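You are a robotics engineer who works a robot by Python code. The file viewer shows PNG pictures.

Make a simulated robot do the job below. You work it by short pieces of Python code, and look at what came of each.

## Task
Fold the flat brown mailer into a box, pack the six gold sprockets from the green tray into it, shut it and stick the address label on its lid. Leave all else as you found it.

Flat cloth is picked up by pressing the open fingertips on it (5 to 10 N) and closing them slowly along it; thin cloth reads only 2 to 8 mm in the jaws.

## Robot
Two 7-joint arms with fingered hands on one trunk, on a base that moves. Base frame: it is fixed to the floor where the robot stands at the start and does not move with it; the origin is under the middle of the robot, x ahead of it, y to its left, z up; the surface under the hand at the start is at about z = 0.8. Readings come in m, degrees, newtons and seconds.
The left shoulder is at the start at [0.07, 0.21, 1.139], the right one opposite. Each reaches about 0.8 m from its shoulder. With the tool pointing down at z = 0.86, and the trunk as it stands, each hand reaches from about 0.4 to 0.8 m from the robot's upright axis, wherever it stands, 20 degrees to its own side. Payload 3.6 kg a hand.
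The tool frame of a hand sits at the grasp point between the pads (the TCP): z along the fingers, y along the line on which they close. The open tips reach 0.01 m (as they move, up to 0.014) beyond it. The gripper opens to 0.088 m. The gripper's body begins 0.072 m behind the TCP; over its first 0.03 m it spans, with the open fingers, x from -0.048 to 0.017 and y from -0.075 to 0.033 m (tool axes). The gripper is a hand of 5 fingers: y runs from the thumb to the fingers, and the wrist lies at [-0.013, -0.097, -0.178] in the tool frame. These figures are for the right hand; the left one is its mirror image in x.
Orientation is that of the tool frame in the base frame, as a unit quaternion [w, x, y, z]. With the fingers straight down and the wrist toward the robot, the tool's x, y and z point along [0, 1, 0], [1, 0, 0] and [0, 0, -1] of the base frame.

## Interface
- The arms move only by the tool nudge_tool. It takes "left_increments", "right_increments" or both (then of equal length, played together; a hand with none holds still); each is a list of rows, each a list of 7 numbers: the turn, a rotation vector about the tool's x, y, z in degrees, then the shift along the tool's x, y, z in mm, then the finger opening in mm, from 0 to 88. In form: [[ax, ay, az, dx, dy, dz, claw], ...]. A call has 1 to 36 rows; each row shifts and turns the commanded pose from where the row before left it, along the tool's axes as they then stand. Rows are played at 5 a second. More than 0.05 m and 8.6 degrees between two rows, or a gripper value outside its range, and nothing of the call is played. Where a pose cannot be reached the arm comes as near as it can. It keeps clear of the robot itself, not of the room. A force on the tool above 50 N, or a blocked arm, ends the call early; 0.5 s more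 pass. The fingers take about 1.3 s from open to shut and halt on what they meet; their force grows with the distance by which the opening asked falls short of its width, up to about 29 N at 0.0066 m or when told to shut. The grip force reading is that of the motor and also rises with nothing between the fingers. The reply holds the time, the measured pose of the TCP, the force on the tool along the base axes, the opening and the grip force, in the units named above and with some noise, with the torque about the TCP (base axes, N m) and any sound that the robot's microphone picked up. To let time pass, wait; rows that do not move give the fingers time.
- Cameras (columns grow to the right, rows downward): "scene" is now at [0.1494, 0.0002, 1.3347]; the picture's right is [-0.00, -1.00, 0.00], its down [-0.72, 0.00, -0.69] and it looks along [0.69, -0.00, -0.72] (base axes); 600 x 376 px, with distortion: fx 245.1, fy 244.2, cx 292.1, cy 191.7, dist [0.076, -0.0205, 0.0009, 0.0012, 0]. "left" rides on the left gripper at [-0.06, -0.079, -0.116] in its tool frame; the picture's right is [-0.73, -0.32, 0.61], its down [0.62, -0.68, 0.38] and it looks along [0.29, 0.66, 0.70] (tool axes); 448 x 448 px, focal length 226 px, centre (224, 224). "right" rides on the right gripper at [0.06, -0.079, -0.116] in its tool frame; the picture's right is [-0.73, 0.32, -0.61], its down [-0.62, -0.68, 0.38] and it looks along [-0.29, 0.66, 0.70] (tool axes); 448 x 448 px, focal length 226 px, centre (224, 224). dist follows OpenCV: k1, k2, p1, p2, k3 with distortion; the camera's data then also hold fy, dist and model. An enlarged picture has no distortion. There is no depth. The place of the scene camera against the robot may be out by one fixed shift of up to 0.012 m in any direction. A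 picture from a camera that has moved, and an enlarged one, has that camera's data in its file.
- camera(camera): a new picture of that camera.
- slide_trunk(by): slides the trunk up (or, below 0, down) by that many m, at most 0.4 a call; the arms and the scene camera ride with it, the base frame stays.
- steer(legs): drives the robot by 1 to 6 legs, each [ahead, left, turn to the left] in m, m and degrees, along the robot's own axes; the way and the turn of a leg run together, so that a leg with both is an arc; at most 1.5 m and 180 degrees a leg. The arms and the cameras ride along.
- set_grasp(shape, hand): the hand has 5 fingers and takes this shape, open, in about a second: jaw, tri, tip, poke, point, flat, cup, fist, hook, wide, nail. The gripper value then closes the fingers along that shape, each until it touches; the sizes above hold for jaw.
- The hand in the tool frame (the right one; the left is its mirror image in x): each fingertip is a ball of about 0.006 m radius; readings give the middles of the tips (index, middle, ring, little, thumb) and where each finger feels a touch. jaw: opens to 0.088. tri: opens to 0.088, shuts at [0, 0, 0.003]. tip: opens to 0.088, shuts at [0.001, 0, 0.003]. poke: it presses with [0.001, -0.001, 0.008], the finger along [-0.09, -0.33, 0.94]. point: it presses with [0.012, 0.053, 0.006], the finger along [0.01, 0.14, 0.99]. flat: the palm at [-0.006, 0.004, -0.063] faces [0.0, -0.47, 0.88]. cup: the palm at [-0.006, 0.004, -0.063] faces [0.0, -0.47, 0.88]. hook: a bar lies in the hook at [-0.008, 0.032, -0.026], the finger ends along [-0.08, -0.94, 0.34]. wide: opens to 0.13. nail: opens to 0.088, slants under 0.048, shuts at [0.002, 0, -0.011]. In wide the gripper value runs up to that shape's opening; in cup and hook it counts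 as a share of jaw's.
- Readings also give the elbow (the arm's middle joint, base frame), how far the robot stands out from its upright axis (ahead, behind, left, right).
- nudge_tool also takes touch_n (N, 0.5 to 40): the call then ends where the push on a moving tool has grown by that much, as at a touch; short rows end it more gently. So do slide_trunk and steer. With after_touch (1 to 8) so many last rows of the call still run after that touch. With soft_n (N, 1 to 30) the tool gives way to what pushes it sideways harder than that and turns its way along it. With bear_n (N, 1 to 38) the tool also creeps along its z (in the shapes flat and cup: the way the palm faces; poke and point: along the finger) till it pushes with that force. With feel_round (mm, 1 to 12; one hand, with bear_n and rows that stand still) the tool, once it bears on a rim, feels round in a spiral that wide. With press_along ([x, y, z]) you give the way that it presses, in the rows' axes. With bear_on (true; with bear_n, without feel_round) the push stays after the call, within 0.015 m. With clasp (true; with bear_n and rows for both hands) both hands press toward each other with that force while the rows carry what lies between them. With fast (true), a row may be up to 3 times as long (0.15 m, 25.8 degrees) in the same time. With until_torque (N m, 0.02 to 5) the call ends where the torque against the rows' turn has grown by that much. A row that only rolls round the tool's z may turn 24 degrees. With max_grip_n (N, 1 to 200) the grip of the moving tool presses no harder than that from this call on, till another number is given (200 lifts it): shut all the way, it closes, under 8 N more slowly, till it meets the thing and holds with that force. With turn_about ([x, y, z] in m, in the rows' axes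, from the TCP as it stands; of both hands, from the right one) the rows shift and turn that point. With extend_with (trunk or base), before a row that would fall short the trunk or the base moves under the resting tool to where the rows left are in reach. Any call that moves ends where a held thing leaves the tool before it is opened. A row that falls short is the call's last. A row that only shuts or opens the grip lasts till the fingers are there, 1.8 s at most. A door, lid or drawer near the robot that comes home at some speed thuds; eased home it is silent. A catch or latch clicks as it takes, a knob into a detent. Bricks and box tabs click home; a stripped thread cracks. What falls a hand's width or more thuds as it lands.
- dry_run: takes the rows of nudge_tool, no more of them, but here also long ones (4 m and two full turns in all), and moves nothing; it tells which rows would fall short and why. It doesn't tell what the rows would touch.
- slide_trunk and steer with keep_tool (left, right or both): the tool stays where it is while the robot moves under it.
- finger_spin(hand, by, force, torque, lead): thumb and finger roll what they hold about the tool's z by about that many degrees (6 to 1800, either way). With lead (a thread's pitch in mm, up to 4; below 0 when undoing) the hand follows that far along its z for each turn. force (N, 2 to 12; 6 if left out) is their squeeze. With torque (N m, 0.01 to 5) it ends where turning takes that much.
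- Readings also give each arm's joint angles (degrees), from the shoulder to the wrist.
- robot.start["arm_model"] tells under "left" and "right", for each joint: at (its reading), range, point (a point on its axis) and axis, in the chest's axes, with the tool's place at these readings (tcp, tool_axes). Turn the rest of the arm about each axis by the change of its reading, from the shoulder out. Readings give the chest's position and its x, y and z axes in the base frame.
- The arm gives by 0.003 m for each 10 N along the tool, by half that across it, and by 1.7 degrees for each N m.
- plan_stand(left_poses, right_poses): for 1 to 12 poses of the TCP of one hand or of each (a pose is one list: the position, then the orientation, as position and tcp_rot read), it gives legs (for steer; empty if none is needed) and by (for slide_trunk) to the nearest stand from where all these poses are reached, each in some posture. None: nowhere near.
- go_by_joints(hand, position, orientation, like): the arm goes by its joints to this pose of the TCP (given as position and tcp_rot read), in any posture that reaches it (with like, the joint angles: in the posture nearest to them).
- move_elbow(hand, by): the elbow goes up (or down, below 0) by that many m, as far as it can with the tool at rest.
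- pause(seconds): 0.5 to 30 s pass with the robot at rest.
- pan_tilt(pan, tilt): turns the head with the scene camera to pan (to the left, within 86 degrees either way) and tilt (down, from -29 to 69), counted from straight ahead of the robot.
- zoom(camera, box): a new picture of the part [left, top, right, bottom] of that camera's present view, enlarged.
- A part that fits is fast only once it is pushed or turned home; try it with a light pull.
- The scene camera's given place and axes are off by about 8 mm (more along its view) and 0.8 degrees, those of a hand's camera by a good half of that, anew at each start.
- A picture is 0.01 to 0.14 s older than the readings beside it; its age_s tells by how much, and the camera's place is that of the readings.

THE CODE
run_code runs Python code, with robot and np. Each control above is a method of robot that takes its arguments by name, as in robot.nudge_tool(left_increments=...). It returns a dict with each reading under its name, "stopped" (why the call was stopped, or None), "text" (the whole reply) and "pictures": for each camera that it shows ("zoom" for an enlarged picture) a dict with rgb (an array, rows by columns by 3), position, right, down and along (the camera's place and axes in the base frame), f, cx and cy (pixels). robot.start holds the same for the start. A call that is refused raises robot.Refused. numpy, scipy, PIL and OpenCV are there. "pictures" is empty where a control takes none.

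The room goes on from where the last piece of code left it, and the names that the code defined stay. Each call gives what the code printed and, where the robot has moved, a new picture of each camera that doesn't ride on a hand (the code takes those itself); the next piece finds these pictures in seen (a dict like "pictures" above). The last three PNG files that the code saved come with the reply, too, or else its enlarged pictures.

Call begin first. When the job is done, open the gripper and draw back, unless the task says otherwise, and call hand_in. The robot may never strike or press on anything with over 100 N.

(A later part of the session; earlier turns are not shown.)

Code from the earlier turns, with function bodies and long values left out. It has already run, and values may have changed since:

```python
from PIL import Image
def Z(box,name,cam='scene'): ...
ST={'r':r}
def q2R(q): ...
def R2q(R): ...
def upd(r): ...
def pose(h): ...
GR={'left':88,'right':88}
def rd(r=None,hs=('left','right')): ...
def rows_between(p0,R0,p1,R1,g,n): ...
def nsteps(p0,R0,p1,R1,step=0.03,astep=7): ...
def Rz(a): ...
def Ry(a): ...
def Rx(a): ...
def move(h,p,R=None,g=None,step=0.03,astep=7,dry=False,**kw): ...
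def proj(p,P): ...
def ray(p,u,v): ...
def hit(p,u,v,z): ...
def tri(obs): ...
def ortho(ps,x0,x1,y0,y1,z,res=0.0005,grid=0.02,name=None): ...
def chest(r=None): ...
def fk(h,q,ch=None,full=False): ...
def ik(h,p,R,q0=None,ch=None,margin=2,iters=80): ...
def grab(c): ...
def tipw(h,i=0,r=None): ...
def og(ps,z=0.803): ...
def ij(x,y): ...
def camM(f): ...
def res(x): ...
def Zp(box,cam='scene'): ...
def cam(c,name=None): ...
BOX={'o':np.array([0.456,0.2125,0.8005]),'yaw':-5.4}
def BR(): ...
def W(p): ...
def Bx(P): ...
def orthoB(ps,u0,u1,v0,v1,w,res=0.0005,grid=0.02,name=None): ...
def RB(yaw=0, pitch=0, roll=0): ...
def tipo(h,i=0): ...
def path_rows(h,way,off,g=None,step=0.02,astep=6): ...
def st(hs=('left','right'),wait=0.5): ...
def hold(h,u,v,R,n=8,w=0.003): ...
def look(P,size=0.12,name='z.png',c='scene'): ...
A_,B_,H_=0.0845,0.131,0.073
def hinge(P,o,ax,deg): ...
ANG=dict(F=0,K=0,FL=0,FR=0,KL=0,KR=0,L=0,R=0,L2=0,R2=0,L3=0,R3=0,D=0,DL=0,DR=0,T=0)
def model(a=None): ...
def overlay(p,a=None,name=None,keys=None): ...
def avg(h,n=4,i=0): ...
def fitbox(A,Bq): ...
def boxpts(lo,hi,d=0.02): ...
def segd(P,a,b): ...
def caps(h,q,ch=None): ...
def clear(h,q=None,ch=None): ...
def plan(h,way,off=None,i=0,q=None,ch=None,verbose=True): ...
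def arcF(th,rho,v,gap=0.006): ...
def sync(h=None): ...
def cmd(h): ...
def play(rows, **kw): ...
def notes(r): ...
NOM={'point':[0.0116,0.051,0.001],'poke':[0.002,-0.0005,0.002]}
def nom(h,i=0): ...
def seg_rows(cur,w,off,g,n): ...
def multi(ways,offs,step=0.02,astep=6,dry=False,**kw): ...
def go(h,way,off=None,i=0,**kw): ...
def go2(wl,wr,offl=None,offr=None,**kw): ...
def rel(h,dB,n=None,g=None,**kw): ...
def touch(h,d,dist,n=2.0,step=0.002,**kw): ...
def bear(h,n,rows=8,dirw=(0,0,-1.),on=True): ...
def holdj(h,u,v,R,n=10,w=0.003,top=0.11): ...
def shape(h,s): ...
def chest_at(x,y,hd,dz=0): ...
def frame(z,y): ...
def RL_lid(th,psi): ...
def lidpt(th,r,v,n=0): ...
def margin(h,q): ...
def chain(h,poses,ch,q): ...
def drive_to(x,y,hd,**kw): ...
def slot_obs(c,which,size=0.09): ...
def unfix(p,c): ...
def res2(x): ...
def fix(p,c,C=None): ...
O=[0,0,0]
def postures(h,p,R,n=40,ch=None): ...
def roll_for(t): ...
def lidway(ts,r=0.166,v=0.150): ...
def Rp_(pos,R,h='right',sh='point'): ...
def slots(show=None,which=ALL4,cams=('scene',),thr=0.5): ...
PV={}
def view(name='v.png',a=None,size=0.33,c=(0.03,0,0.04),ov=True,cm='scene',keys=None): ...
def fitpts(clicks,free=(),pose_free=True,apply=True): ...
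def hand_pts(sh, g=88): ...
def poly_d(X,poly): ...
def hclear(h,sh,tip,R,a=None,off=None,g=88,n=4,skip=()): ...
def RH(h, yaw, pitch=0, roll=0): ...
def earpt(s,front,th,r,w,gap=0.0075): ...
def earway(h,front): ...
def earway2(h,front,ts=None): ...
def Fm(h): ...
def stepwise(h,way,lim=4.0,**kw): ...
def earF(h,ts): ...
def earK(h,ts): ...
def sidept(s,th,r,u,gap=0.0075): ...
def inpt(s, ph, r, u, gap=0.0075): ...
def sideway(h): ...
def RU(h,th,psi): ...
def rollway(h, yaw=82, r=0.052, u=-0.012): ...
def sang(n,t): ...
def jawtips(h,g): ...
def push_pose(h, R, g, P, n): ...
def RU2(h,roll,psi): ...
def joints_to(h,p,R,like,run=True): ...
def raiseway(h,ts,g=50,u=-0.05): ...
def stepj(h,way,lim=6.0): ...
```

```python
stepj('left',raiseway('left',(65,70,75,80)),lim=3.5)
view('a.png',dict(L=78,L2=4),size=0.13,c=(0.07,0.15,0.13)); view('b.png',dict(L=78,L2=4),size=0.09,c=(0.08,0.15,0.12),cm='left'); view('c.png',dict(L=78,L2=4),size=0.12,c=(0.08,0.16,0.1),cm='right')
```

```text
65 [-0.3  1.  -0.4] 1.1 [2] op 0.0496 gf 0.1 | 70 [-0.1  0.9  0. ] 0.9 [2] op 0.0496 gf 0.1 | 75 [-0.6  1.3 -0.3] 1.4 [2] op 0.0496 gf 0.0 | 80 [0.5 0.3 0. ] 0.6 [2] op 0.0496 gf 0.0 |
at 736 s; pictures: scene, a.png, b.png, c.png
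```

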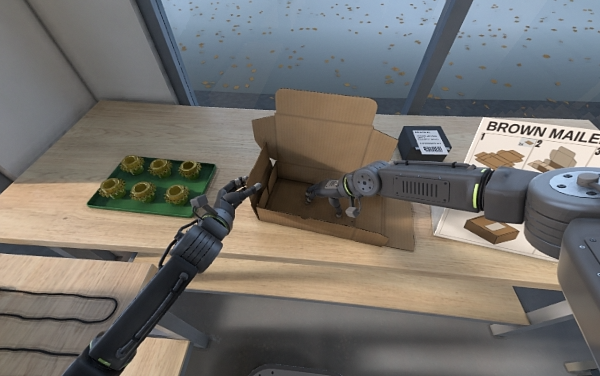

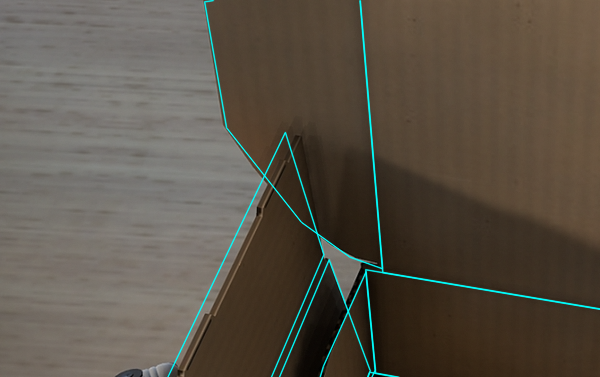

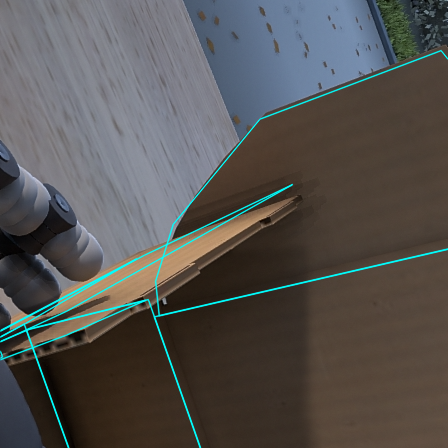

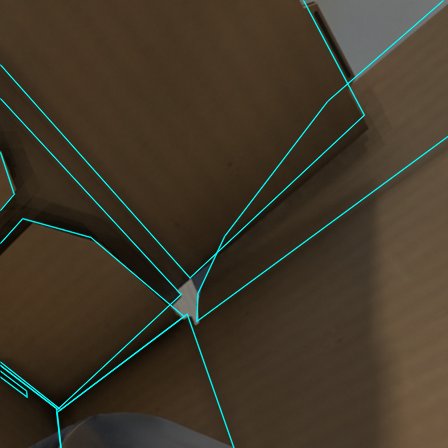

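```python
def jawtips(h,g):
    s=1 if h=='right' else -1; y=0.006+g/2000
    return np.array([[s*.005,y,.002],[s*-.009,y,.003],[s*-.023,y,0],[s*-.036,y,-.014]])
def chopway(h,ps):
    s=1 if h=='left' else -1; out=[]
    for p in ps:
        R=BR()@Rz(-s*(36+p*0.12))@Ry(p*0.25)@Rx(s*(72+p*0.25))@frame([1,0,0],[0,0,-1]); t=np.radians(p); n=BR()@np.array([0,s*np.cos(t),np.sin(t)]); g=min(88,60+p*1.5)
        out.append((90+p,push_pose(h,R,g,inpt(s,p,0.060+p*0.00018,-0.045+p*0.0002),n),R,g))
    return out
cw=chopway('left',(0,10,20,30,45,60,75,90))
for t,P,R,g in cw: print(t,g,np.round(Bx(P),3),hclear('left','jaw',P,R,sang('L',t),off=O,g=g))
w,mc,qs=chain('left',[(P,R) for t,P,R,g in cw],None,np.array(ST['r']['left_joint angles'])); print(w,mc,np.round(qs))
go('left',[(P,R) for t,P,R,g in cw],off=O,dry=True); print(Bx(pose('right')[0]),Bx(tipw('right')))
Image.new('RGB',(8,8)).save('n.png')
```

```text
90 60.0 [-0.066  0.117  0.162] [(0, 'curl', 'L3'), (6, 'index', 'L3'), (35, 'curl', 'L'), (38, 'curl', 'FL')]
100 75.0 [-0.069  0.099  0.165] [(0, 'curl', 'L3'), (9, 'index', 'L3'), (37, 'curl', 'L'), (37, 'palm', 'L3')]
110 88 [-0.071  0.082  0.166] [(0, 'curl', 'L3'), (12, 'index', 'L3'), (36, 'palm', 'L3'), (38, 'curl', 'L')]
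120 88 [-0.07   0.07   0.163] [(0, 'curl', 'L3'), (15, 'index', 'L3'), (35, 'palm', 'L3'), (40, 'curl', 'L')]
135 88 [-0.068  0.053  0.154] [(0, 'curl', 'L3'), (19, 'index', 'L3'), (33, 'palm', 'L3'), (40, 'curl', 'F')]
150 88 [-0.067  0.037  0.142] [(0, 'curl', 'L3'), (24, 'index', 'L3'), (31, 'palm', 'L3'), (35, 'curl', 'F')]
165 88 [-0.066  0.024  0.127] [(0, 'curl', 'L3'), (27, 'curl', 'F'), (27, 'palm', 'L3'), (28, 'index', 'L3')]
180 88 [-0.064  0.014  0.107] [(0, 'curl', 'L3'), (15, 'curl', 'F'), (18, 'palm', 'F'), (22, 'thumb', 'F')]
1.9199800985691636e-05 (0.044, 'upper', 'bench') [[ -2.  25. -23. 122. -18. -38. 144.]
 [ -1.  25. -25. 124. -19. -41. 141.]
 [  0.  24. -28. 124. -20. -43. 138.]
 [  2.  24. -31. 124. -21. -44. 136.]
 [  4.  24. -34. 123. -22. -45. 132.]
 [  6.  25. -37. 121. -23. -45. 129.]
 [  7.  25. -40. 118. -24. -44. 126.]
 [  9.  25. -43. 115. -25. -42. 123.]]
every row is in reach 11
[-0.0032 -0.034   0.01  ] [0.0063 0.0136 0.0092]
at 739 s; pictures: scene, n.png
```

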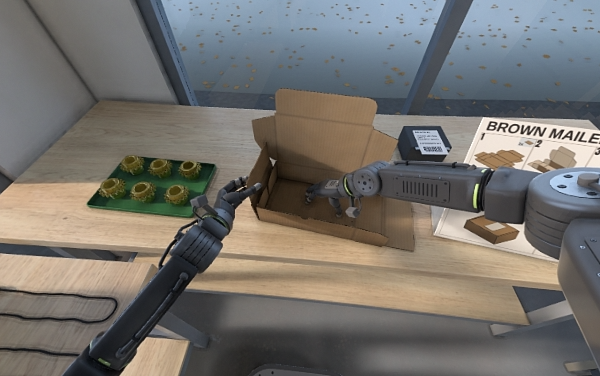

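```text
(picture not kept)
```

```python
stepj('left',cw[:6],lim=6); st(['right'],0)
view('a.png',sang('L',150),size=0.16,c=(-0.02,0.1,0.07)); view('b.png',sang('L',150),size=0.13,c=(0.0,0.11,0.07),cm='right')
```

```text
90 [ 0.3  0.7 -0.2] 0.7 [2] op 0.0592 gf 0.0 | 100 [ 0.7  1.2 -0.3] 1.4 [2] op 0.0754 gf 0.0 | 110 [0.1 1.4 0.5] 1.5 [2] op 0.0832 gf 0.1 | 120 [-0.7  2.5 -0.4] 2.7 [2] op 0.0833 gf 0.0 | 135 [-0.5  2.2  1. ] 2.4 [2, 3] op 0.0833 gf 0.0 | 150 [0.  2.5 0.9] 2.7 [3] op 0.0837 gf 0.0 | 
right tip [0.0064 0.0135 0.0092] th [-0.0191 -0.0822  0.0084] F [-0.05  0.14 16.82] touch [None, [-0.008, 0.052, 0.0104], None, None, [0.0029, -0.055, 0.0058]] J [  78   26 -113   76  103  -23  -24]
at 754 s; pictures: scene, a.png, b.png
```

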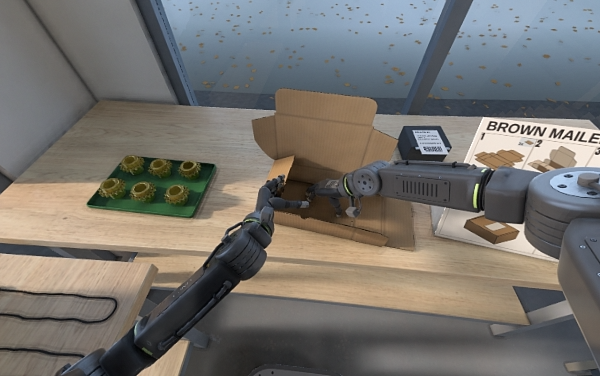

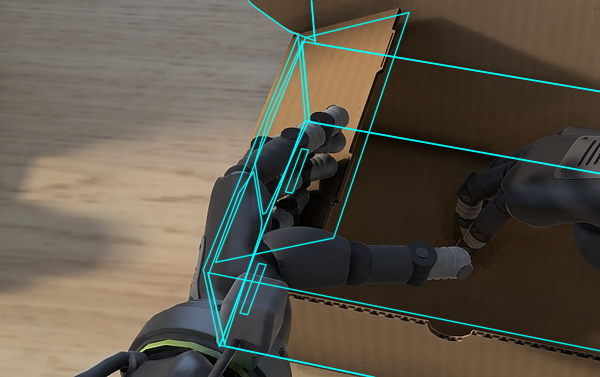

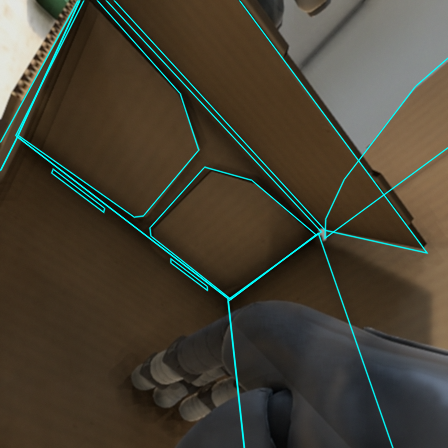

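```python
stepj('left',chopway('left',(72,84,95)),lim=6); st(['right'],1.0)
view('a.png',sang('L',185),size=0.16,c=(-0.02,0.1,0.07),cm='right')
back=chopway('left',(80,60,40,20,0))+raiseway('left',(85,75))
go('left',[(P,R,max(g,70)) for t,P,R,g in back],off=O,step=0.01); st(['left'])
view('b.png',dict(L=58,L2=45),size=0.16,c=(-0.02,0.12,0.07)); view('c.png',dict(L=58,L2=45),size=0.16,c=(0.0,0.14,0.07),cm='right')
```

```text
162 [0.5 1.3 1.6] 2.1 [3] op 0.088 gf 0.1 | 174 [-0.6  1.   1.7] 2.0 [3] op 0.088 gf 0.0 | 185 [-0.1  0.1  1.1] 1.1 [3] op 0.088 gf 0.0 | 
right tip [0.0049 0.0129 0.0088] th [-0.0205 -0.0828  0.0082] F [ 1.    0.88 16.28] touch [None, [-0.0083, 0.0523, 0.0095], None, None, [0.0029, -0.0547, 0.0058]] J [  78   25 -112   76  103  -24  -24]
left tip [-0.0406  0.1831  0.1241] th [-0.0848  0.1254  0.1625] F [0.13 0.13 0.19] touch None J [ -3  32 -19 121  -2 -38 148]
at 770 s; pictures: scene, a.png, b.png, c.png
```

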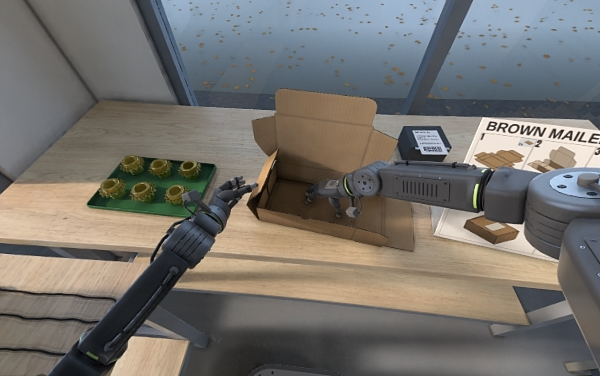

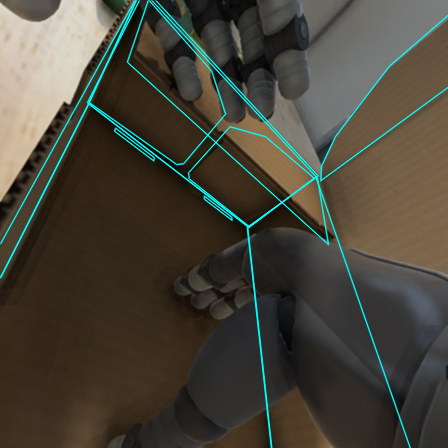

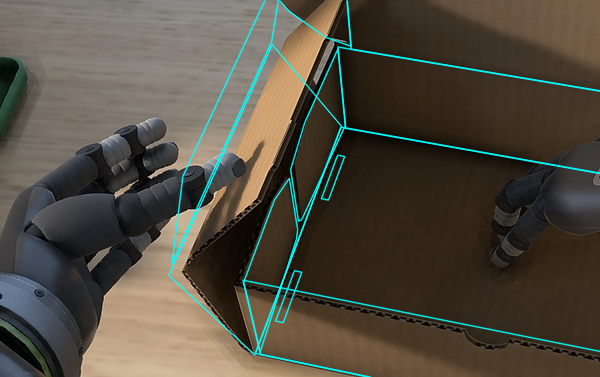

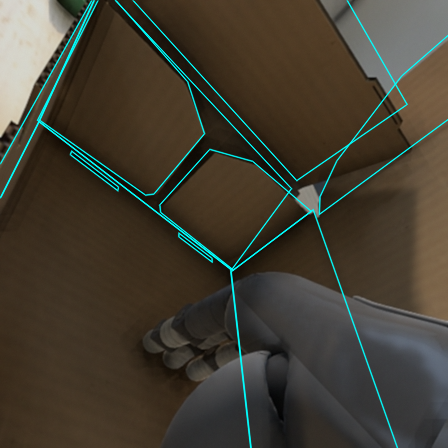

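```python
ANG.update(L=62,L2=31,L3=31)
rel('left',[-0.05,0.07,0.03])
sync('right'); rel('right',[0,0,0.03],3); go('right',[(W([-0.02,-0.06,0.15]),RH('right',62,3))],off=O)
st(); view('a.png',size=0.2,c=(0,0.1,0.05),ov=False); view('b.png',size=0.2,c=(-0.03,-0.12,0.03),ov=False); view('c.png',size=0.16,c=(0.0,0.14,0.07),cm='right',ov=False)
for q in postures('left',W([-0.05,0.27,0.2]),RH('left',55,20),40): print(np.round(q).astype(int),np.round(fk('left',q,None,True)[2][3],2))
```

```text
left tip [-0.0904  0.2539  0.154 ] th [-0.1345  0.1961  0.1925] F [-0.2   0.52  0.18] touch None J [-17  45  -3 130  10 -33 148]
right tip [-0.0018 -0.0139  0.1424] th [-0.043  -0.1039  0.1399] F [-0.19  0.42  0.07] touch None J [ 102   35 -121  100   84  -26   17]
[ 70  65 -74  83 -48  52 115] [0.11 0.68 1.15]
[ 102   63 -119   83  -22   44   99] [0.12 0.67 1.22]
[ 85  65 -95  83 143 -48 -72] [0.11 0.68 1.18]
[ 48  58 -41  83 -66  63 123] [0.1  0.66 1.1 ]
[ 114   59 -138   83   -5   42   88] [0.13 0.66 1.25]
[ -54  139    9   83 -144  -48 -120] [0.16 0.61 1.32]
[ 103   63 -121   83  159  -44  -82] [0.12 0.67 1.22]
[-62 124  34  83   3  42  82] [0.13 0.65 1.27]
[-53 143   4  83  44  51  56] [0.17 0.59 1.33]
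[ 38  46 -16  83 -83  77 127] [0.11 0.63 1.05]
at 779 s; pictures: scene, a.png, b.png, c.png
```

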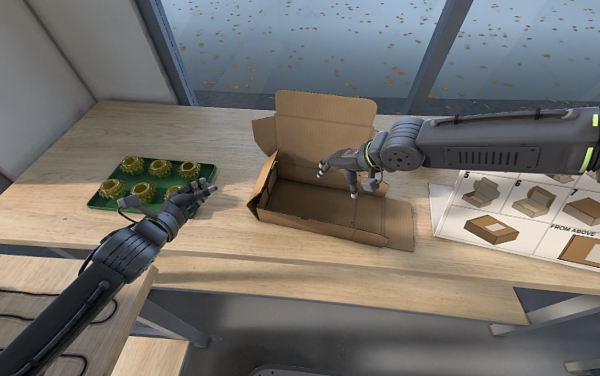

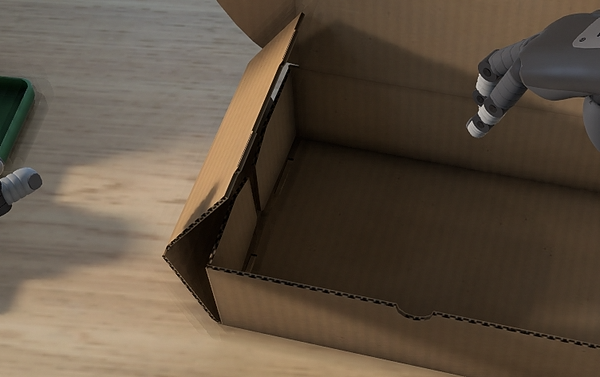

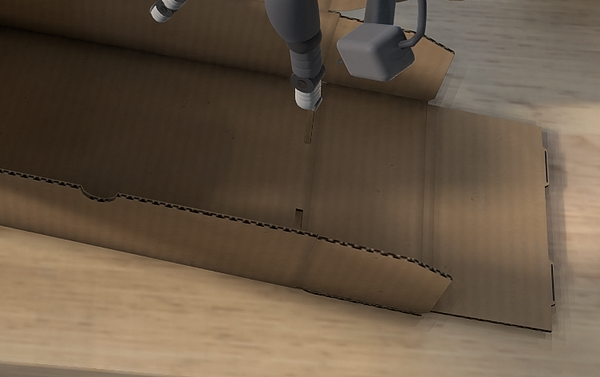

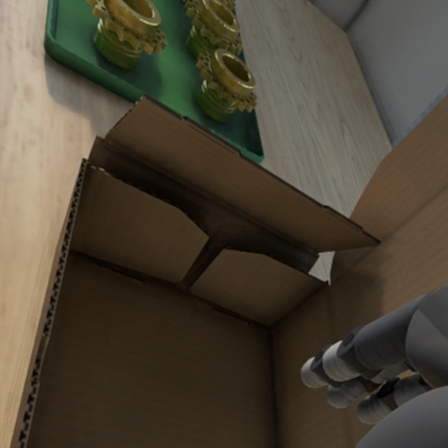

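```python
fitpts([('a','F',2,208,267),('a','base',1,221,324),('a','L',3,163,256),('a','L3',3,226,196),('a','L3',2,303,13),('a','K',2,295,65),('a','base',2,297,139),
('b','R3',3,551,331),('b','R3',2,540,124),('b','FR',3,452,279),('b','KR',3,455,52),('b','base',0,303,289),
('c','F',2,86,162),('c','L3',3,143,96),('c','L3',2,381,242),('c','FL',3,208,238),('c','KL',3,223,250),('c','base',2,271,328)],['F','K','L','L2','FL','KL'])
def rollway(h,states,yaw=82,r=0.052,u=-0.006):
    s=1 if h=='left' else -1; out=[]; D=lambda a:np.array([np.cos(np.radians(a)),np.sin(np.radians(a))])
    for L,rl,tr,back in states:
        h1=np.array([B_,0.0025]); h3=h1+0.073*D(L)+0.0065*D(L+rl/2); Fp=h3+r*D(L+rl)+(0.0075+back)*D(L+rl-90); Tp=h1+tr*D(L)+(0.0085+back)*D(L-90)
        dv=(Tp[0]-Fp[0])/np.sin(np.radians(yaw)); dw=Fp[1]-Tp[1]; pitch=np.degrees(np.arctan2(dw,dv)); d=np.hypot(dv,dw)
        if pitch>34: pitch=34; d=max(0.08,dv/np.cos(np.radians(34))+0.004)
        R=RH(h,yaw,pitch); g=float(np.clip((d-0.012)*1000,0,88)); n=BR()@np.array([0,s*D(L+rl-90)[0],D(L+rl-90)[1]])
        T=jawtips(h,g)[:3]@R.T; k=np.argmin(T@n); P=W([u,s*Fp[0],Fp[1]])-T[1]+n*((T[1]-T[k])@n)
        out.append(((L,rl),P,R,g))
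    return out
STATES=[(62,62,.055,0.015),(62,62,.055,0),(68,72,.055,0),(75,80,.055,0),(82,88,.055,0),(88,93,.052,0),(90,105,.047,0),(90,120,.042,0),(90,135,.036,0),(90,150,.031,0),(90,162,.027,0),(90,172,.025,0),(90,180,.024,0)]
rw=rollway('left',STATES)
for (L,rl),P,R,g in rw: print(L,rl,round(g),np.round(Bx(P),3),hclear('left','jaw',P,R,dict(L=L,L2=rl/2,L3=rl/2),off=O,g=g))
for hd,x in ((-20,-0.03),(-15,-0.04),(-20,-0.06)):
    ch=chest_at(x,0.2,hd,0.05); a=chain('left',[(rw[0][1]+[0,0.03,0.05],rw[0][2])]+[(P,R) for t,P,R,g in rw[::3]],ch,np.array([90,65,-110,83,-25,45,100.])); print(hd,x,a[0],a[1],np.round(a[2][1]),np.round(a[2][-1]))
view('a.png',size=0.3,c=(0,0,0.05))
```

```text
BOX {'o': array([0.4559, 0.2001, 0.8005]), 'yaw': np.float64(-9.11272852652767)} d [ 0.6  1.5 -0.2] {'F': 86.1, 'K': 89.1, 'L': 66.9, 'L2': 30.9, 'FL': 90.1, 'KL': 89.7} res px [2.7 3.1 1.2 1.4 0.4 4.3 6.8 2.9 4.1 3.7 1.5 2.2 6.2 1.6 1.2 0.2 0.5 1.9]
62 62 68 [-0.02   0.188  0.11 ] [(15, 'index', 'L3'), (16, 'curl', 'L3'), (48, 'thumb', 'L3'), (50, 'thumb', 'L')]
62 62 68 [-0.02   0.176  0.101] [(0, 'index', 'L3'), (1, 'curl', 'L3'), (35, 'thumb', 'L3'), (36, 'thumb', 'L')]
68 72 68 [-0.02   0.155  0.096] [(0, 'index', 'L3'), (1, 'curl', 'L3'), (21, 'thumb', 'L'), (22, 'thumb', 'L3')]
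75 80 68 [-0.02   0.136  0.088] [(0, 'curl', 'L3'), (0, 'index', 'L3'), (12, 'thumb', 'L'), (18, 'thumb', 'L3')]
82 88 68 [-0.02   0.121  0.077] [(0, 'curl', 'L3'), (1, 'index', 'L3'), (6, 'thumb', 'L'), (17, 'thumb', 'FL')]
88 93 61 [-0.02   0.109  0.073] [(0, 'curl', 'L3'), (0, 'thumb', 'L'), (1, 'index', 'L3'), (5, 'thumb', 'FL')]
90 105 59 [-0.02   0.106  0.064] [(0, 'curl', 'L3'), (0, 'thumb', 'L'), (2, 'index', 'L3'), (3, 'thumb', 'FL')]
90 120 53 [-0.019  0.107  0.055] [(-1, 'thumb', 'L'), (0, 'curl', 'L3'), (2, 'index', 'L3'), (3, 'thumb', 'FL')]
90 135 46 [-0.019  0.11   0.045] [(-1, 'thumb', 'L'), (0, 'curl', 'L3'), (2, 'index', 'L3'), (3, 'thumb', 'FL')]
90 150 36 [-0.018  0.114  0.038] [(-1, 'thumb', 'L'), (0, 'curl', 'L3'), (2, 'thumb', 'FL'), (3, 'index', 'L3')]
90 162 26 [-0.018  0.118  0.033] [(-2, 'thumb', 'L'), (0, 'curl', 'L3'), (2, 'thumb', 'FL'), (3, 'index', 'L3')]
90 172 18 [-0.017  0.122  0.03 ] [(-2, 'thumb', 'L'), (0, 'curl', 'L3'), (1, 'thumb', 'FL'), (4, 'index', 'L3')]
90 180 11 [-0.016  0.125  0.028] [(-2, 'thumb', 'L'), (0, 'curl', 'L3'), (1, 'thumb', 'FL'), (4, 'curl', 'KL')]
-20 -0.03 9.029944857377612e-05 (0.073, 'palm', 'table') [  77.   86. -112.   90.   -5.   60.   61.] [ 102.   66. -140.  106.  -65.   30.  124.]
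-15 -0.04 7.181164460175257e-05 (0.073, 'palm', 'table') [  75.   77. -107.   85.   -6.   61.   64.] [ 102.   54. -141.  100.  -53.   28.  117.]
-20 -0.06 0.00015261200021507527 (0.073, 'palm', 'table') [  75.   81. -109.   82.   -4.   63.   62.] [ 100.   62. -137.   98.  -57.   32.  117.]
at 781 s; pictures: a.png
```

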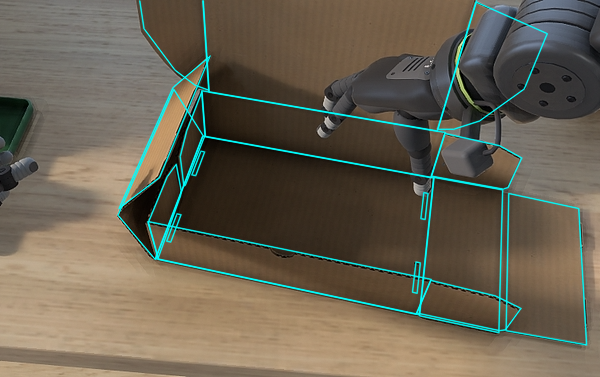

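```python
ok=joints_to('left',W([-0.07,0.27,0.2]),RH('left',55,20),[80,68,-88,88,-40,48,110])
assert ok
drive_to(-0.11,0.2,-15,keep_tool='both'); drive_to(-0.05,0.2,-15,keep_tool='both'); upd(robot.pan_tilt(pan=18,tilt=56))
holdj('right',-0.01,-0.055,RH('right',72,1.5),14,top=0.14); st(['right'])
STATES[0]=(66,62,.055,0.015); STATES[1]=(66,62,.055,0); STATES[2]=(70,72,.055,0)
rw=rollway('left',STATES,u=0.003)
go('left',[(rw[0][1]+BR()@[-0.01,0.04,0.04],rw[0][2],68),(rw[0][1],None)],off=O); st(['left'])
go('left',[(P,R) for t,P,R,g in rw],off=O,dry=True)
view('a.png',size=0.18,c=(0,0.12,0.05)); view('b.png',size=0.16,c=(0.0,0.14,0.07),cm='right')
```

```text
target [ 80.  69. -89.  88. -41.  49. 110.] 0.0 from [-17.   44.8  -3.3 129.5  10.2 -32.9 148.2] (0.108, 'upper', 'bench') (60, 'thumb', 'L3')
[76.2, 69.7, -83.2, 88.8, -43.3, 49.3, 112.4]
chest [-0.1094, 0.2016, 1.1969] [-0.1136, 0.195, -14.8]
chest [-0.0503, 0.1987, 1.2001] [-0.052, 0.198, -15.1]
right tip [ 0.0004 -0.0087  0.0093] th [-0.0244 -0.1045  0.008 ] F [-1.34 -3.43 14.46] touch [None, [-0.007, 0.0526, 0.0093], None, None, [0.0017, -0.0541, 0.0062]] J [  80   13 -116   81   95  -22  -15]
left tip [-0.0105  0.1424  0.1295] th [-0.0153  0.2091  0.0862] F [-0.11 -0.09 -0.25] touch None J [ 66  73 -95  81 -10  61  68]
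every row is in reach 16
at 803 s; pictures: scene, a.png, b.png
```

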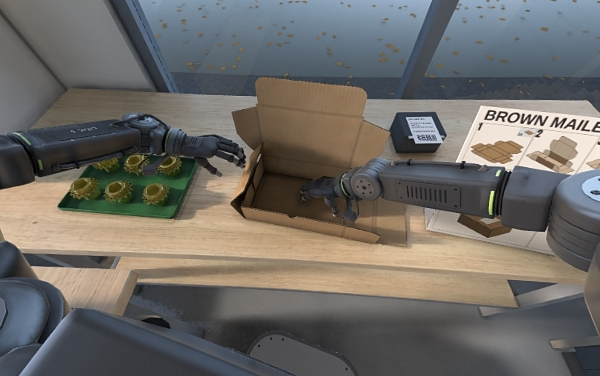

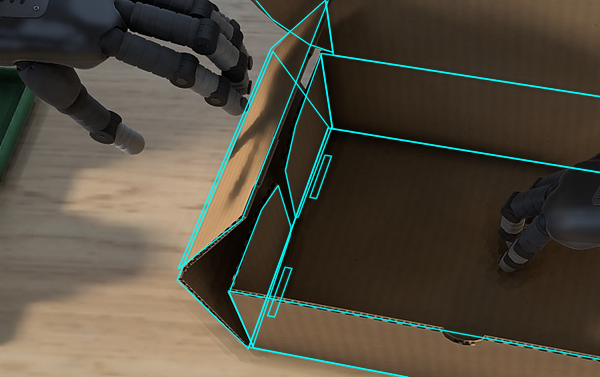

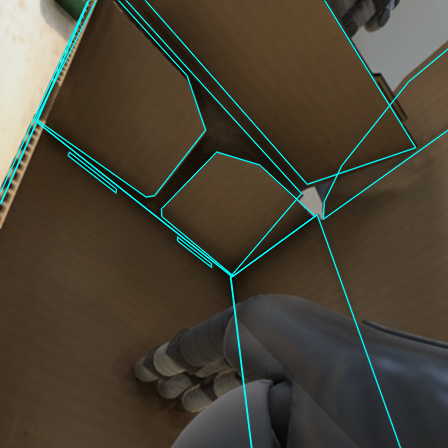

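```python
def stepj(h,way,lim=6.0):
    for t,P,R,g in way:
        p0,R0=cmd(h); g0=GR[h]; n=max(2,nsteps(p0,R0,P,R,0.005,3)); rows=rows_between(p0,R0,P,R,g,n); cur=g0
        for k,row in enumerate(rows):
            want=g0+(g-g0)*(k+1)/n
            if abs(want-cur)>=3.2 and (abs(g-want)>=3.2 or k==n-1): cur=want
            row[6]=float(cur)
        r=play({h:rows}); upd(robot.pause(seconds=0.5)); notes(ST['r']); f=Fm(h)
        print(t,np.round(f,1),np.round(np.linalg.norm(f),1),[i for i,x in enumerate(ST['r'].get(h+'_touch') or []) if x],'g',round(cur),'op',ST['r'][h+'_opening'],'gf',ST['r'][h+'_gripper_force'])
        if np.linalg.norm(f)>lim or r['stopped']: print('LIMIT'); return False
    return True
stepj('left',rw[1:9])
a=dict(L=90,L2=68,L3=67)
view('a.png',a,size=0.16,c=(0,0.11,0.05)); view('b.png',a,size=0.13,c=(0.0,0.11,0.04),cm='right')
```

```text
(66, 62) [-0.1 -0.2  0.1] 0.3 [] g 68 op 0.068 gf 0.1
(70, 72) [0.  0.6 0.2] 0.6 [0] g 68 op 0.068 gf 0.0
(75, 80) [-0.  -0.1  1. ] 1.0 [0] g 68 op 0.068 gf 0.1
(82, 88) [0.1 0.3 1.1] 1.1 [1] g 68 op 0.0665 gf 0.1
(88, 93) [-0.1  0.7  1. ] 1.2 [1] g 61 op 0.06 gf 0.1
(90, 105) [-0.4  0.6  1.7] 1.9 [1] g 61 op 0.0602 gf 0.2
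(90, 120) [-0.7  2.   2.1] 3.0 [0, 1, 4] g 53 op 0.0506 gf 1.6
(90, 135) [-0.9  2.5  3.6] 4.5 [0, 1, 4] g 46 op 0.0425 gf 0.6
at 821 s; pictures: scene, a.png, b.png
```

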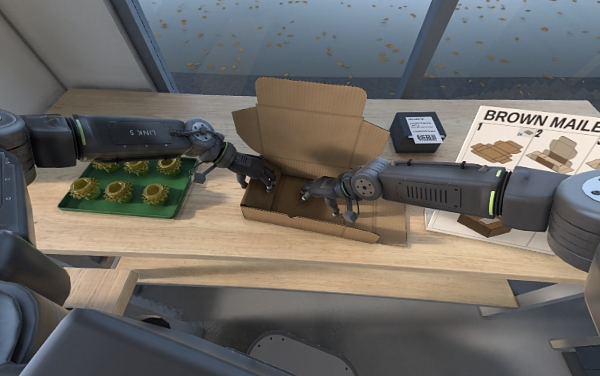

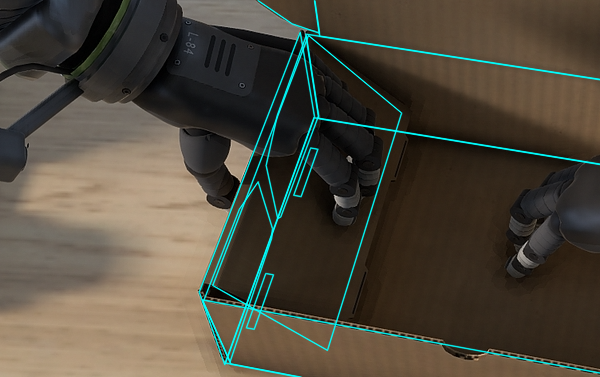

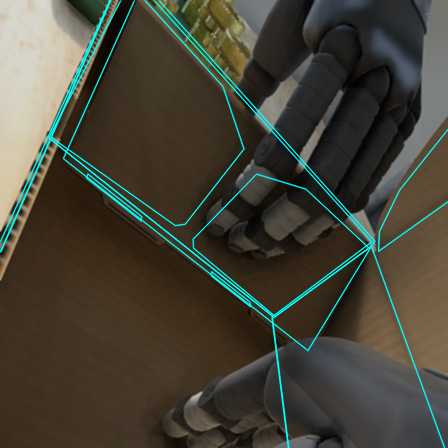

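```python
stepj('left',rw[9:12],lim=10)
a=dict(L=90,L2=86,L3=86)
view('a.png',a,size=0.16,c=(0,0.11,0.05)); view('b.png',a,size=0.13,c=(0.0,0.11,0.03),cm='right',ov=False)
```

```text
(90, 150) [-0.9  3.3  2.8] 4.4 [0, 1, 4] g 36 op 0.0324 gf 2.6
(90, 162) [-2.   5.4  5.8] 8.2 [0, 1, 2, 4] g 26 op 0.0261 gf 2.4
(90, 172) [-1.   0.1  6.8] 6.9 [0, 1, 2, 3, 4] g 18 op 0.0228 gf 17.7
at 829 s; pictures: scene, a.png, b.png
```

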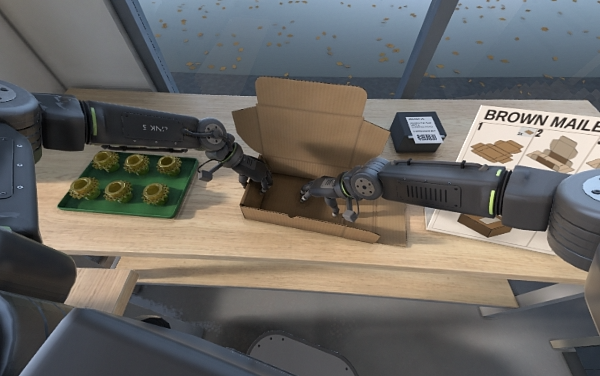

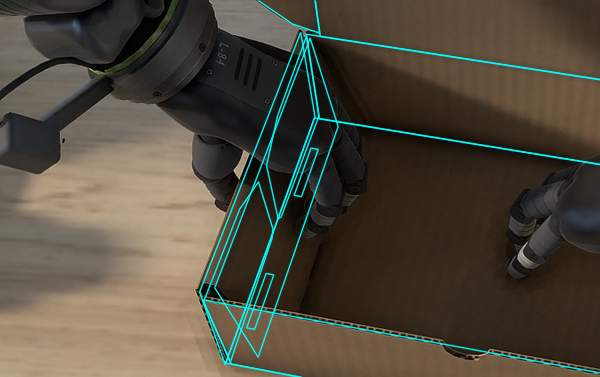

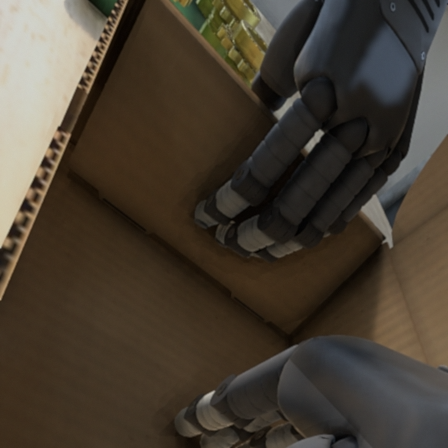

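```python
def bright(name,gain=2.2):
    im=np.array(Image.open(name)).astype(float)/255; Image.fromarray((np.clip(im*gain,0,1)**0.85*255).astype(np.uint8)).save(name)
view('a.png',a,size=0.05,c=(-0.045,0.11,0.01),cm='right',ov=False); bright('a.png')
view('b.png',a,size=0.07,c=(-0.06,0.115,0.04),ov=False); bright('b.png')
view('c.png',a,size=0.08,c=(-0.04,0.13,0.05),cm='left',ov=False)
st(); print(ST['r']['left_fingertips'],ST['r']['left_opening'],ST['r']['left_gripper_force'])
```

```text
left tip [-0.0113  0.1068  0.0293] th [-0.0099  0.1375  0.0321] F [-0.97 -0.8   6.5 ] touch [[-0.0036, 0.0108, 0.0039], [0.0107, 0.0147, 0.0065], [0.0232, 0.0144, 0.0009], [0.0357, 0.0121, -0.0091], [-0.0019, -0.0133, 0.002]] J [  91   58 -125   95  -55   35  113]
right tip [-0.     -0.0076  0.0094] th [-0.0252 -0.1018  0.0087] F [ 1.29  0.11 14.94] touch [None, [-0.0075, 0.0529, 0.0097], None, None, [0.0043, -0.0543, 0.0065]] J [  81   13 -116   81   95  -22  -15]
[[-0.005, 0.0136, 0.003], [0.0085, 0.0172, 0.0027], [0.0229, 0.0185, -0.0005], [0.0353, 0.0151, -0.0109], [0.0006, -0.0168, 0.0022]] 0.0213 14.7
at 833 s; pictures: scene, a.png, b.png, c.png
```

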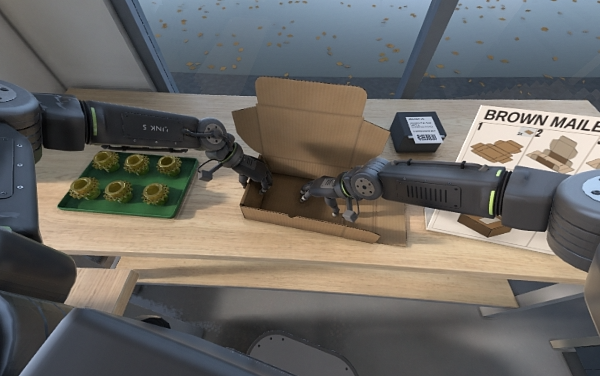

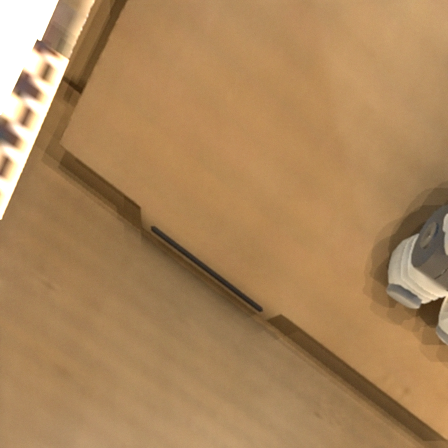

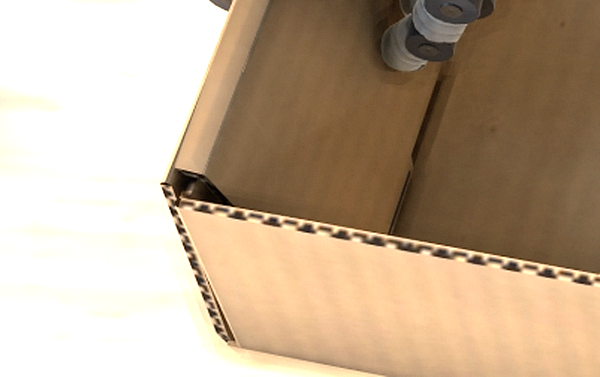

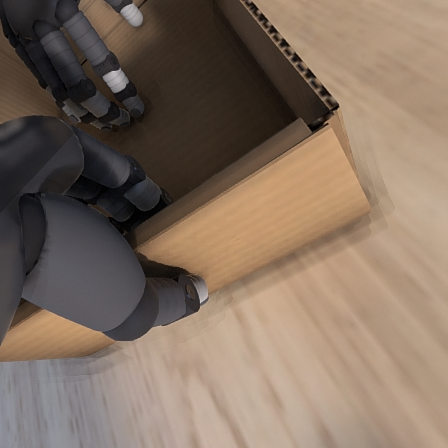

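```python
p,R=cmd('left'); print(Bx(p))
stepj('left',[('a',p+BR()@[0,0.003,0.002],R,13)],lim=12)
stepj('left',[('b',p+BR()@[0,0.0055,0.002],rw[-1][2],8)],lim=12)
st(wait=1.5); print(ST['r']['left_opening'],ST['r']['left_gripper_force'])
view('a.png',a,size=0.08,c=(-0.01,0.11,0.01),cm='right',ov=False); bright('a.png')
view('b.png',a,size=0.09,c=(-0.03,0.115,0.04),ov=False); bright('b.png',1.6)
```

```text
[-0.008   0.1219  0.0297]
a [-0.6 -0.4  3.6] 3.7 [0, 1, 2, 3, 4] g 13 op 0.0175 gf 23.2
b [0.1 2.  0.3] 2.0 [0, 1, 2, 3, 4] g 8 op 0.0097 gf 15.6
left tip [-0.0125  0.118   0.0279] th [-0.0103  0.1372  0.0307] F [-1.19  0.08  1.85] touch [[-0.0044, 0.0044, 0.0038], [0.0092, 0.0056, 0.0034], [0.0232, 0.0081, 0.0011], [0.0359, 0.0081, -0.0105], [-0.0007, -0.0056, 0.0027]] J [  93   57 -126   95  -60   37  119]
right tip [ 0.0001 -0.0077  0.0091] th [-0.0254 -0.1003  0.0088] F [ 0.41  0.06 13.17] touch [None, [-0.0077, 0.0523, 0.0084], None, None, [0.0034, -0.0531, 0.0054]] J [  81   13 -116   81   95  -22  -15]
  >> heard: click, click, click, click
0.0089 5.9
at 841 s; pictures: scene, a.png, b.png
```

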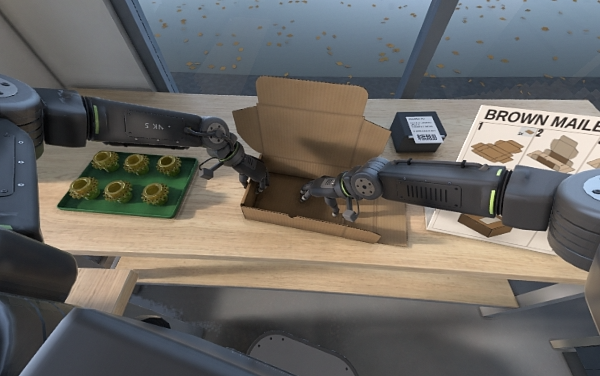

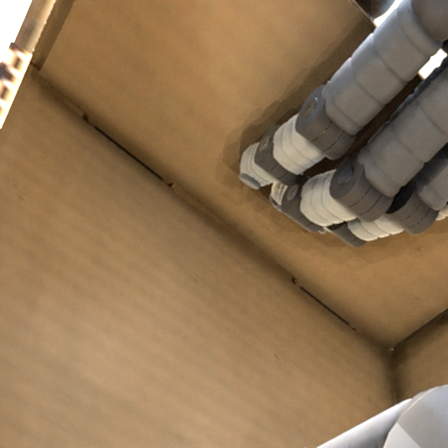

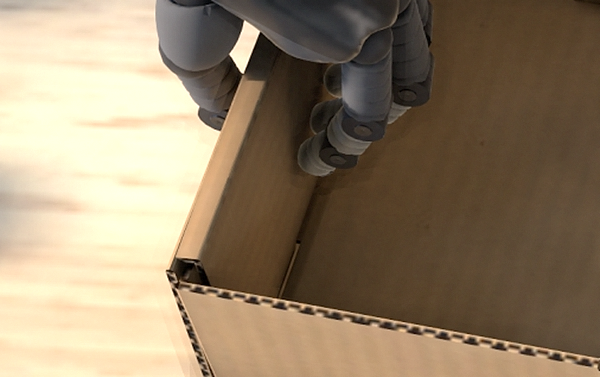

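```python
rel('left',[0,0,0],2,g=4); st(['left'],1.0); print(ST['r']['left_opening'],ST['r']['left_gripper_force'])
rel('left',[0,0,0],3,g=40); st(['left'],2.0)
ANG.update(L=90,L2=90,L3=90,FL=90,KL=90,F=89,K=89)
view('a.png',size=0.08,c=(-0.01,0.11,0.01),cm='right',ov=False); bright('a.png')
view('b.png',size=0.15,c=(-0.0,0.115,0.04))
```

```text
left tip [-0.0108  0.1181  0.0275] th [-0.0084  0.1363  0.0306] F [-0.32 -1.04  0.43] touch [[-0.0044, 0.0047, 0.0026], [0.0111, 0.006, 0.0027], [0.0237, 0.0079, 0.0006], [0.0361, 0.0083, -0.0098], [-0.0003, -0.0055, 0.0007]] J [  93   57 -126   95  -60   37  119]
0.0079 18.9
  >> heard: click, click
left tip [-0.0087  0.101   0.0257] th [-0.0115  0.1539  0.0332] F [-0.05 -0.03 -0.01] touch None J [  93   57 -126   95  -60   36  119]
at 850 s; pictures: scene, a.png, b.png
```

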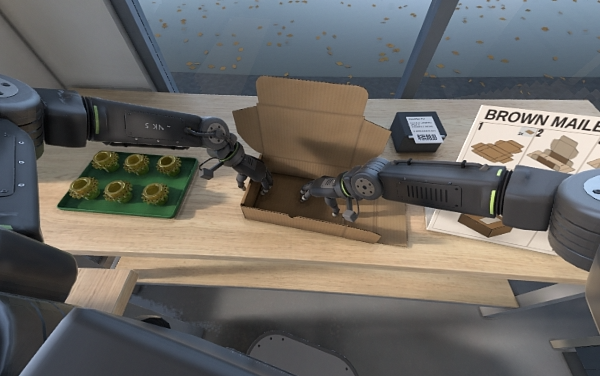

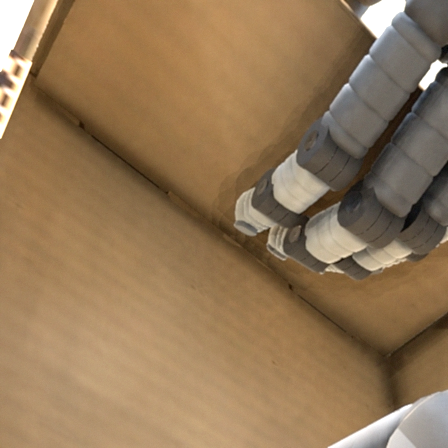

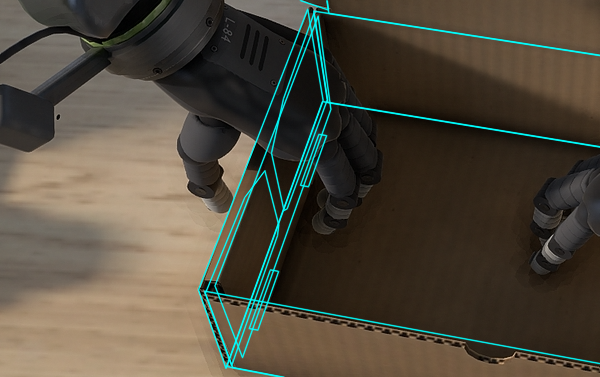

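```python
sync('right'); rel('right',[0,0,0.03],3)
wr=[(W([-0.02,-0.06,0.14]),RH('right',60,3),40),(W([-0.0845,-0.06,0.14]),RH('right',8,3)),(W([-0.0845,-0.06,0.052]),None)]
plan('right',wr,off=O); go('right',wr,off=O)
go('left',[(W([-0.008,0.1275,0.05]),RH('left',82,0))],off=O,step=0.01)
play({'left':[[0,0,0,0,0,0,0]],'right':[[0,0,0,0,0,0,0]]},max_grip_n=10); st(wait=1.0)
d=np.array([-0.083,0.05,0]); pl,Rl=cmd('left'); pr,Rr=cmd('right')
plan('left',[(pl+d,None)],off=O); plan('right',[(pr+d,None)],off=O); go2([(pl+d,None)],[(pr+d,None)],offl=O,offr=O,dry=True)
view('a.png',size=0.3,c=(0,0,0.05))
```

```text
right [-0.02 -0.06  0.14] err 0.000 [ 100   20 -117  102   76  -27   27] (0.109, 'palm', 'table')
right [-0.084 -0.06   0.14 ] err 0.000 [  95   11 -110  120   44  -79  106] (0.188, 'palm', 'table')
right [-0.084 -0.06   0.052] err 0.000 [  85    8 -119  113   31  -75  111] (0.1, 'palm', 'table')
left tip [-0.0118  0.123   0.0469] th [-0.0098  0.141   0.0472] F [-0.85 -0.48 -0.06] touch [[-0.0042, -0.0001, 0.0045], [0.0113, 0.0019, 0.0038], [0.023, 0.0049, -0.0007], [0.036, 0.0066, -0.0101], [-0.0002, -0.0084, 0.0033]] J [  90   62 -121   95  -52   37  109]
right tip [-0.081  -0.0544  0.0418] th [-0.0913 -0.0624  0.0427] F [1.05 0.52 0.33] touch [[0.0075, 0.0, 0.0042], [-0.0092, -0.0029, 0.0028], [-0.0232, -0.0049, 0.0008], None, [-0.0006, -0.0042, 0.0031]] J [  86    7 -122  112   31  -73  114]
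left [-0.098  0.164  0.05 ] err 0.000 [  94   79 -128  113  -63   36  112] (0.098, 'palm', 'table')
right [-0.174 -0.024  0.052] err 0.000 [  96  -13 -129  120   39  -79  138] (0.096, 'palm', 'table')
every row is in reach 5
at 862 s; pictures: scene, a.png
```

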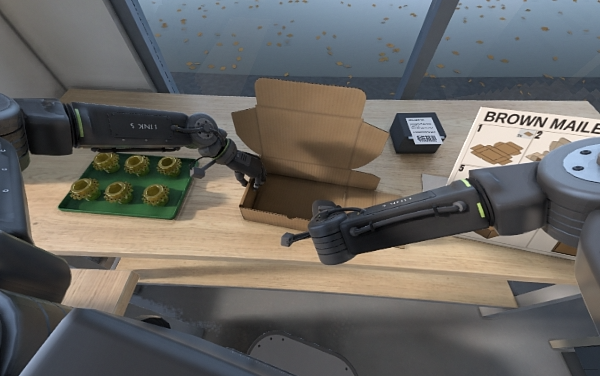

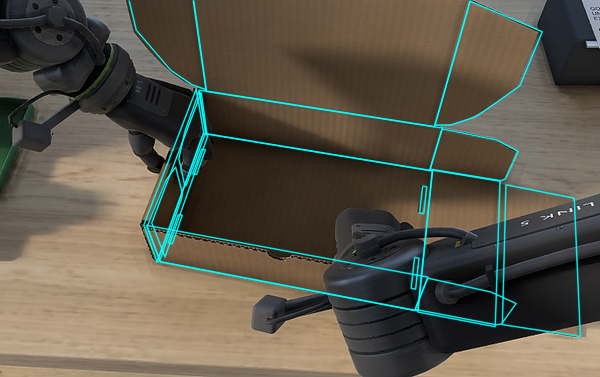

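```python
go2([(pl+d,None)],[(pr+d,None)],offl=O,offr=O,step=0.006); st()
BOX['o']=BOX['o']+d
play({'left':[[0,0,0,0,0,0,40]]*2,'right':[[0,0,0,0,0,0,40]]*2},max_grip_n=200); upd(robot.pause(seconds=0.5)); sync()
go2([(cmd('left')[0]+[0,0,0.1],None)],[(cmd('right')[0]+[0,0,0.1],None)],offl=O,offr=O)
go2([(W([-0.03,0.16,0.17]),RH('left',65,3),88)],[(W([-0.03,-0.22,0.17]),RH('right',25,5),88)],offl=O,offr=O)
drive_to(-0.17,0.235,-15,keep_tool='both'); drive_to(-0.17,0.235,0,keep_tool='both'); upd(robot.pan_tilt(pan=0,tilt=54)); st()
view('a.png',size=0.3,c=(0,-0.05,0.05))
```

```text
left tip [-0.0992  0.1585  0.0469] th [-0.0954  0.1757  0.0465] F [-0.96 -1.24 -0.13] touch [[-0.0049, 0.0002, 0.0023], [0.011, 0.002, 0.0049], [0.024, 0.004, -0.0002], [0.0372, 0.0066, -0.0106], [0.0, -0.0089, 0.0037]] J [  89   79 -122  112  -65   37  114]
right tip [-0.1714 -0.0203  0.0428] th [-0.1817 -0.0255  0.0441] F [ 0.84  0.89 -0.35] touch [[0.0049, -0.0002, 0.0039], [-0.0092, -0.0026, 0.0025], [-0.0223, -0.0042, 0.0009], None, [-0.001, -0.004, 0.002]] J [  93  -11 -129  120   37  -81  135]
chest [-0.1673, 0.236, 1.1988] [-0.1699, 0.2343, -15.1]
chest [-0.1673, 0.2349, 1.1979] [-0.1692, 0.2349, 0.0]
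left tip [-0.0135  0.1155  0.169 ] th [-0.0515  0.2048  0.1667] F [-0.19  0.22  0.04] touch None J [  95   53 -106   92  -57   48  130]
right tip [ 0.0154 -0.1933  0.1726] th [-0.0718 -0.2402  0.1659] F [ 0.01 -0.25 -0.04] touch None J [ 125   56 -143  129   41  -41   81]
at 881 s; pictures: scene, a.png
```

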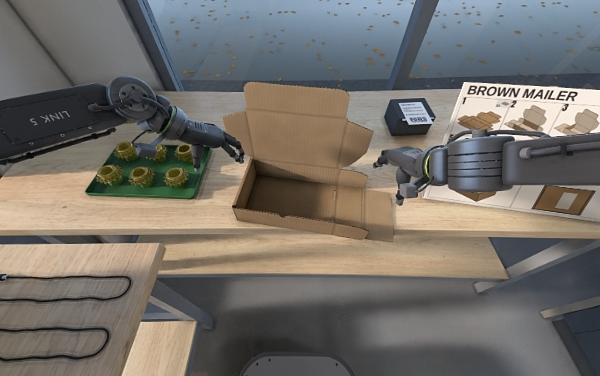

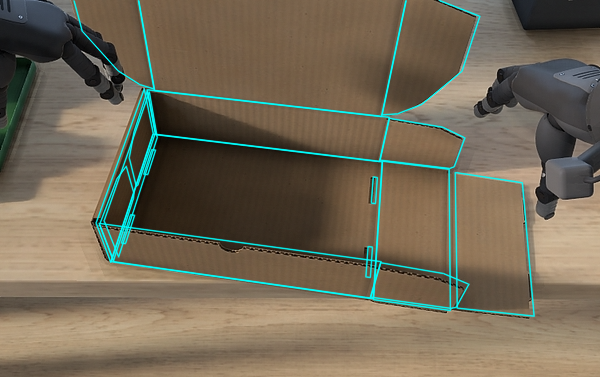

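```python
def lift_off(h,dz=0.03):
    sync(h); rel(h,[0,0,dz],3); upd(robot.pause(seconds=0.5)); sync(h)
print(hclear('left','jaw',W([-0.008,0.025,0.011]),RH('left',72,1.5),off=O,skip=('base',),n=6))
plan('left',[(W([-0.008,0.025,0.14]),RH('left',72,1.5)),(W([-0.008,0.025,0.012]),None)],off=O)
shape('right','point')
ew=earF('right',(-8,20,60,90,120)); q,_,_=plan('right',[(ew[0][1]+BR()@[-0.02,0,0.09],ew[0][2])]+[(P,R) for t,P,R in ew],off=NOM['point'])
ew=earK('right',(-12,30,60,120)); plan('right',[(W([0.0,-0.25,0.12]),RH('right',65,12)),(W([0.103,-0.245,0.1]),ew[0][2])]+[(P,R) for t,P,R in ew],off=NOM['point'],q=q)
Image.new('RGB',(8,8)).save('n.png')
```

```text
[(1, 'thumb', 'table'), (3, 'curl', 'table'), (4, 'index', 'table'), (33, 'wrist', 'L3'), (36, 'curl', 'K'), (37, 'wrist', 'L')]
left [-0.008  0.025  0.14 ] err 0.000 [  92   32 -108   86  -61   41  137] (0.188, 'palm', 'table')
left [-0.008  0.025  0.012] err 0.000 [  76   26 -107   73  -61   35  125] (0.06, 'palm', 'table')
right [-0.12  -0.184  0.103] err 0.023 [  57   69 -114  142  -29  -65  100] (0.15, 'palm', 'table')
right [-0.1   -0.184  0.013] err 0.003 [  49   62 -113  128  -35  -63  107] (0.094, 'palm', 'table')
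right [-0.072 -0.185  0.015] err 0.000 [  55   66 -113  123  -36  -44  107] (0.069, 'palm', 'table')
right [-0.038 -0.163  0.019] err 0.000 [  61   64 -111  113  -39  -22  108] (0.05, 'palm', 'table')
right [-0.026 -0.135  0.022] err 0.000 [  61   60 -106  105  -45   -8  111] (0.05, 'palm', 'table')
right [-0.031 -0.105  0.025] err 0.000 [ 57  56 -96  99 -50   6 110] (0.053, 'palm', 'table')
right [-0.   -0.25  0.12] err 0.000 [  82   76 -105  103  -54   30  122] (0.072, 'palm', 'table')
right [ 0.103 -0.245  0.1  ] err 0.000 [ 75  49 -96  55 -35  57  93] (0.026, 'wrist', 'card')
right [ 0.106 -0.194  0.013] err 0.000 [ 66  36 -94  41 -32  54  85] (0.004, 'wrist', 'card')
right [ 0.059 -0.188  0.016] err 0.000 [ 65  45 -95  60 -34  47  86] (0.02, 'wrist', 'card')
right [ 0.036 -0.164  0.019] err 0.000 [ 65  46 -95  66 -34  45  86] (0.044, 'fore', 'card')
right [ 0.029 -0.104  0.025] err 0.000 [ 64  42 -95  69 -34  38  89] (0.056, 'fore', 'card')
at 882 s; pictures: scene, n.png
```

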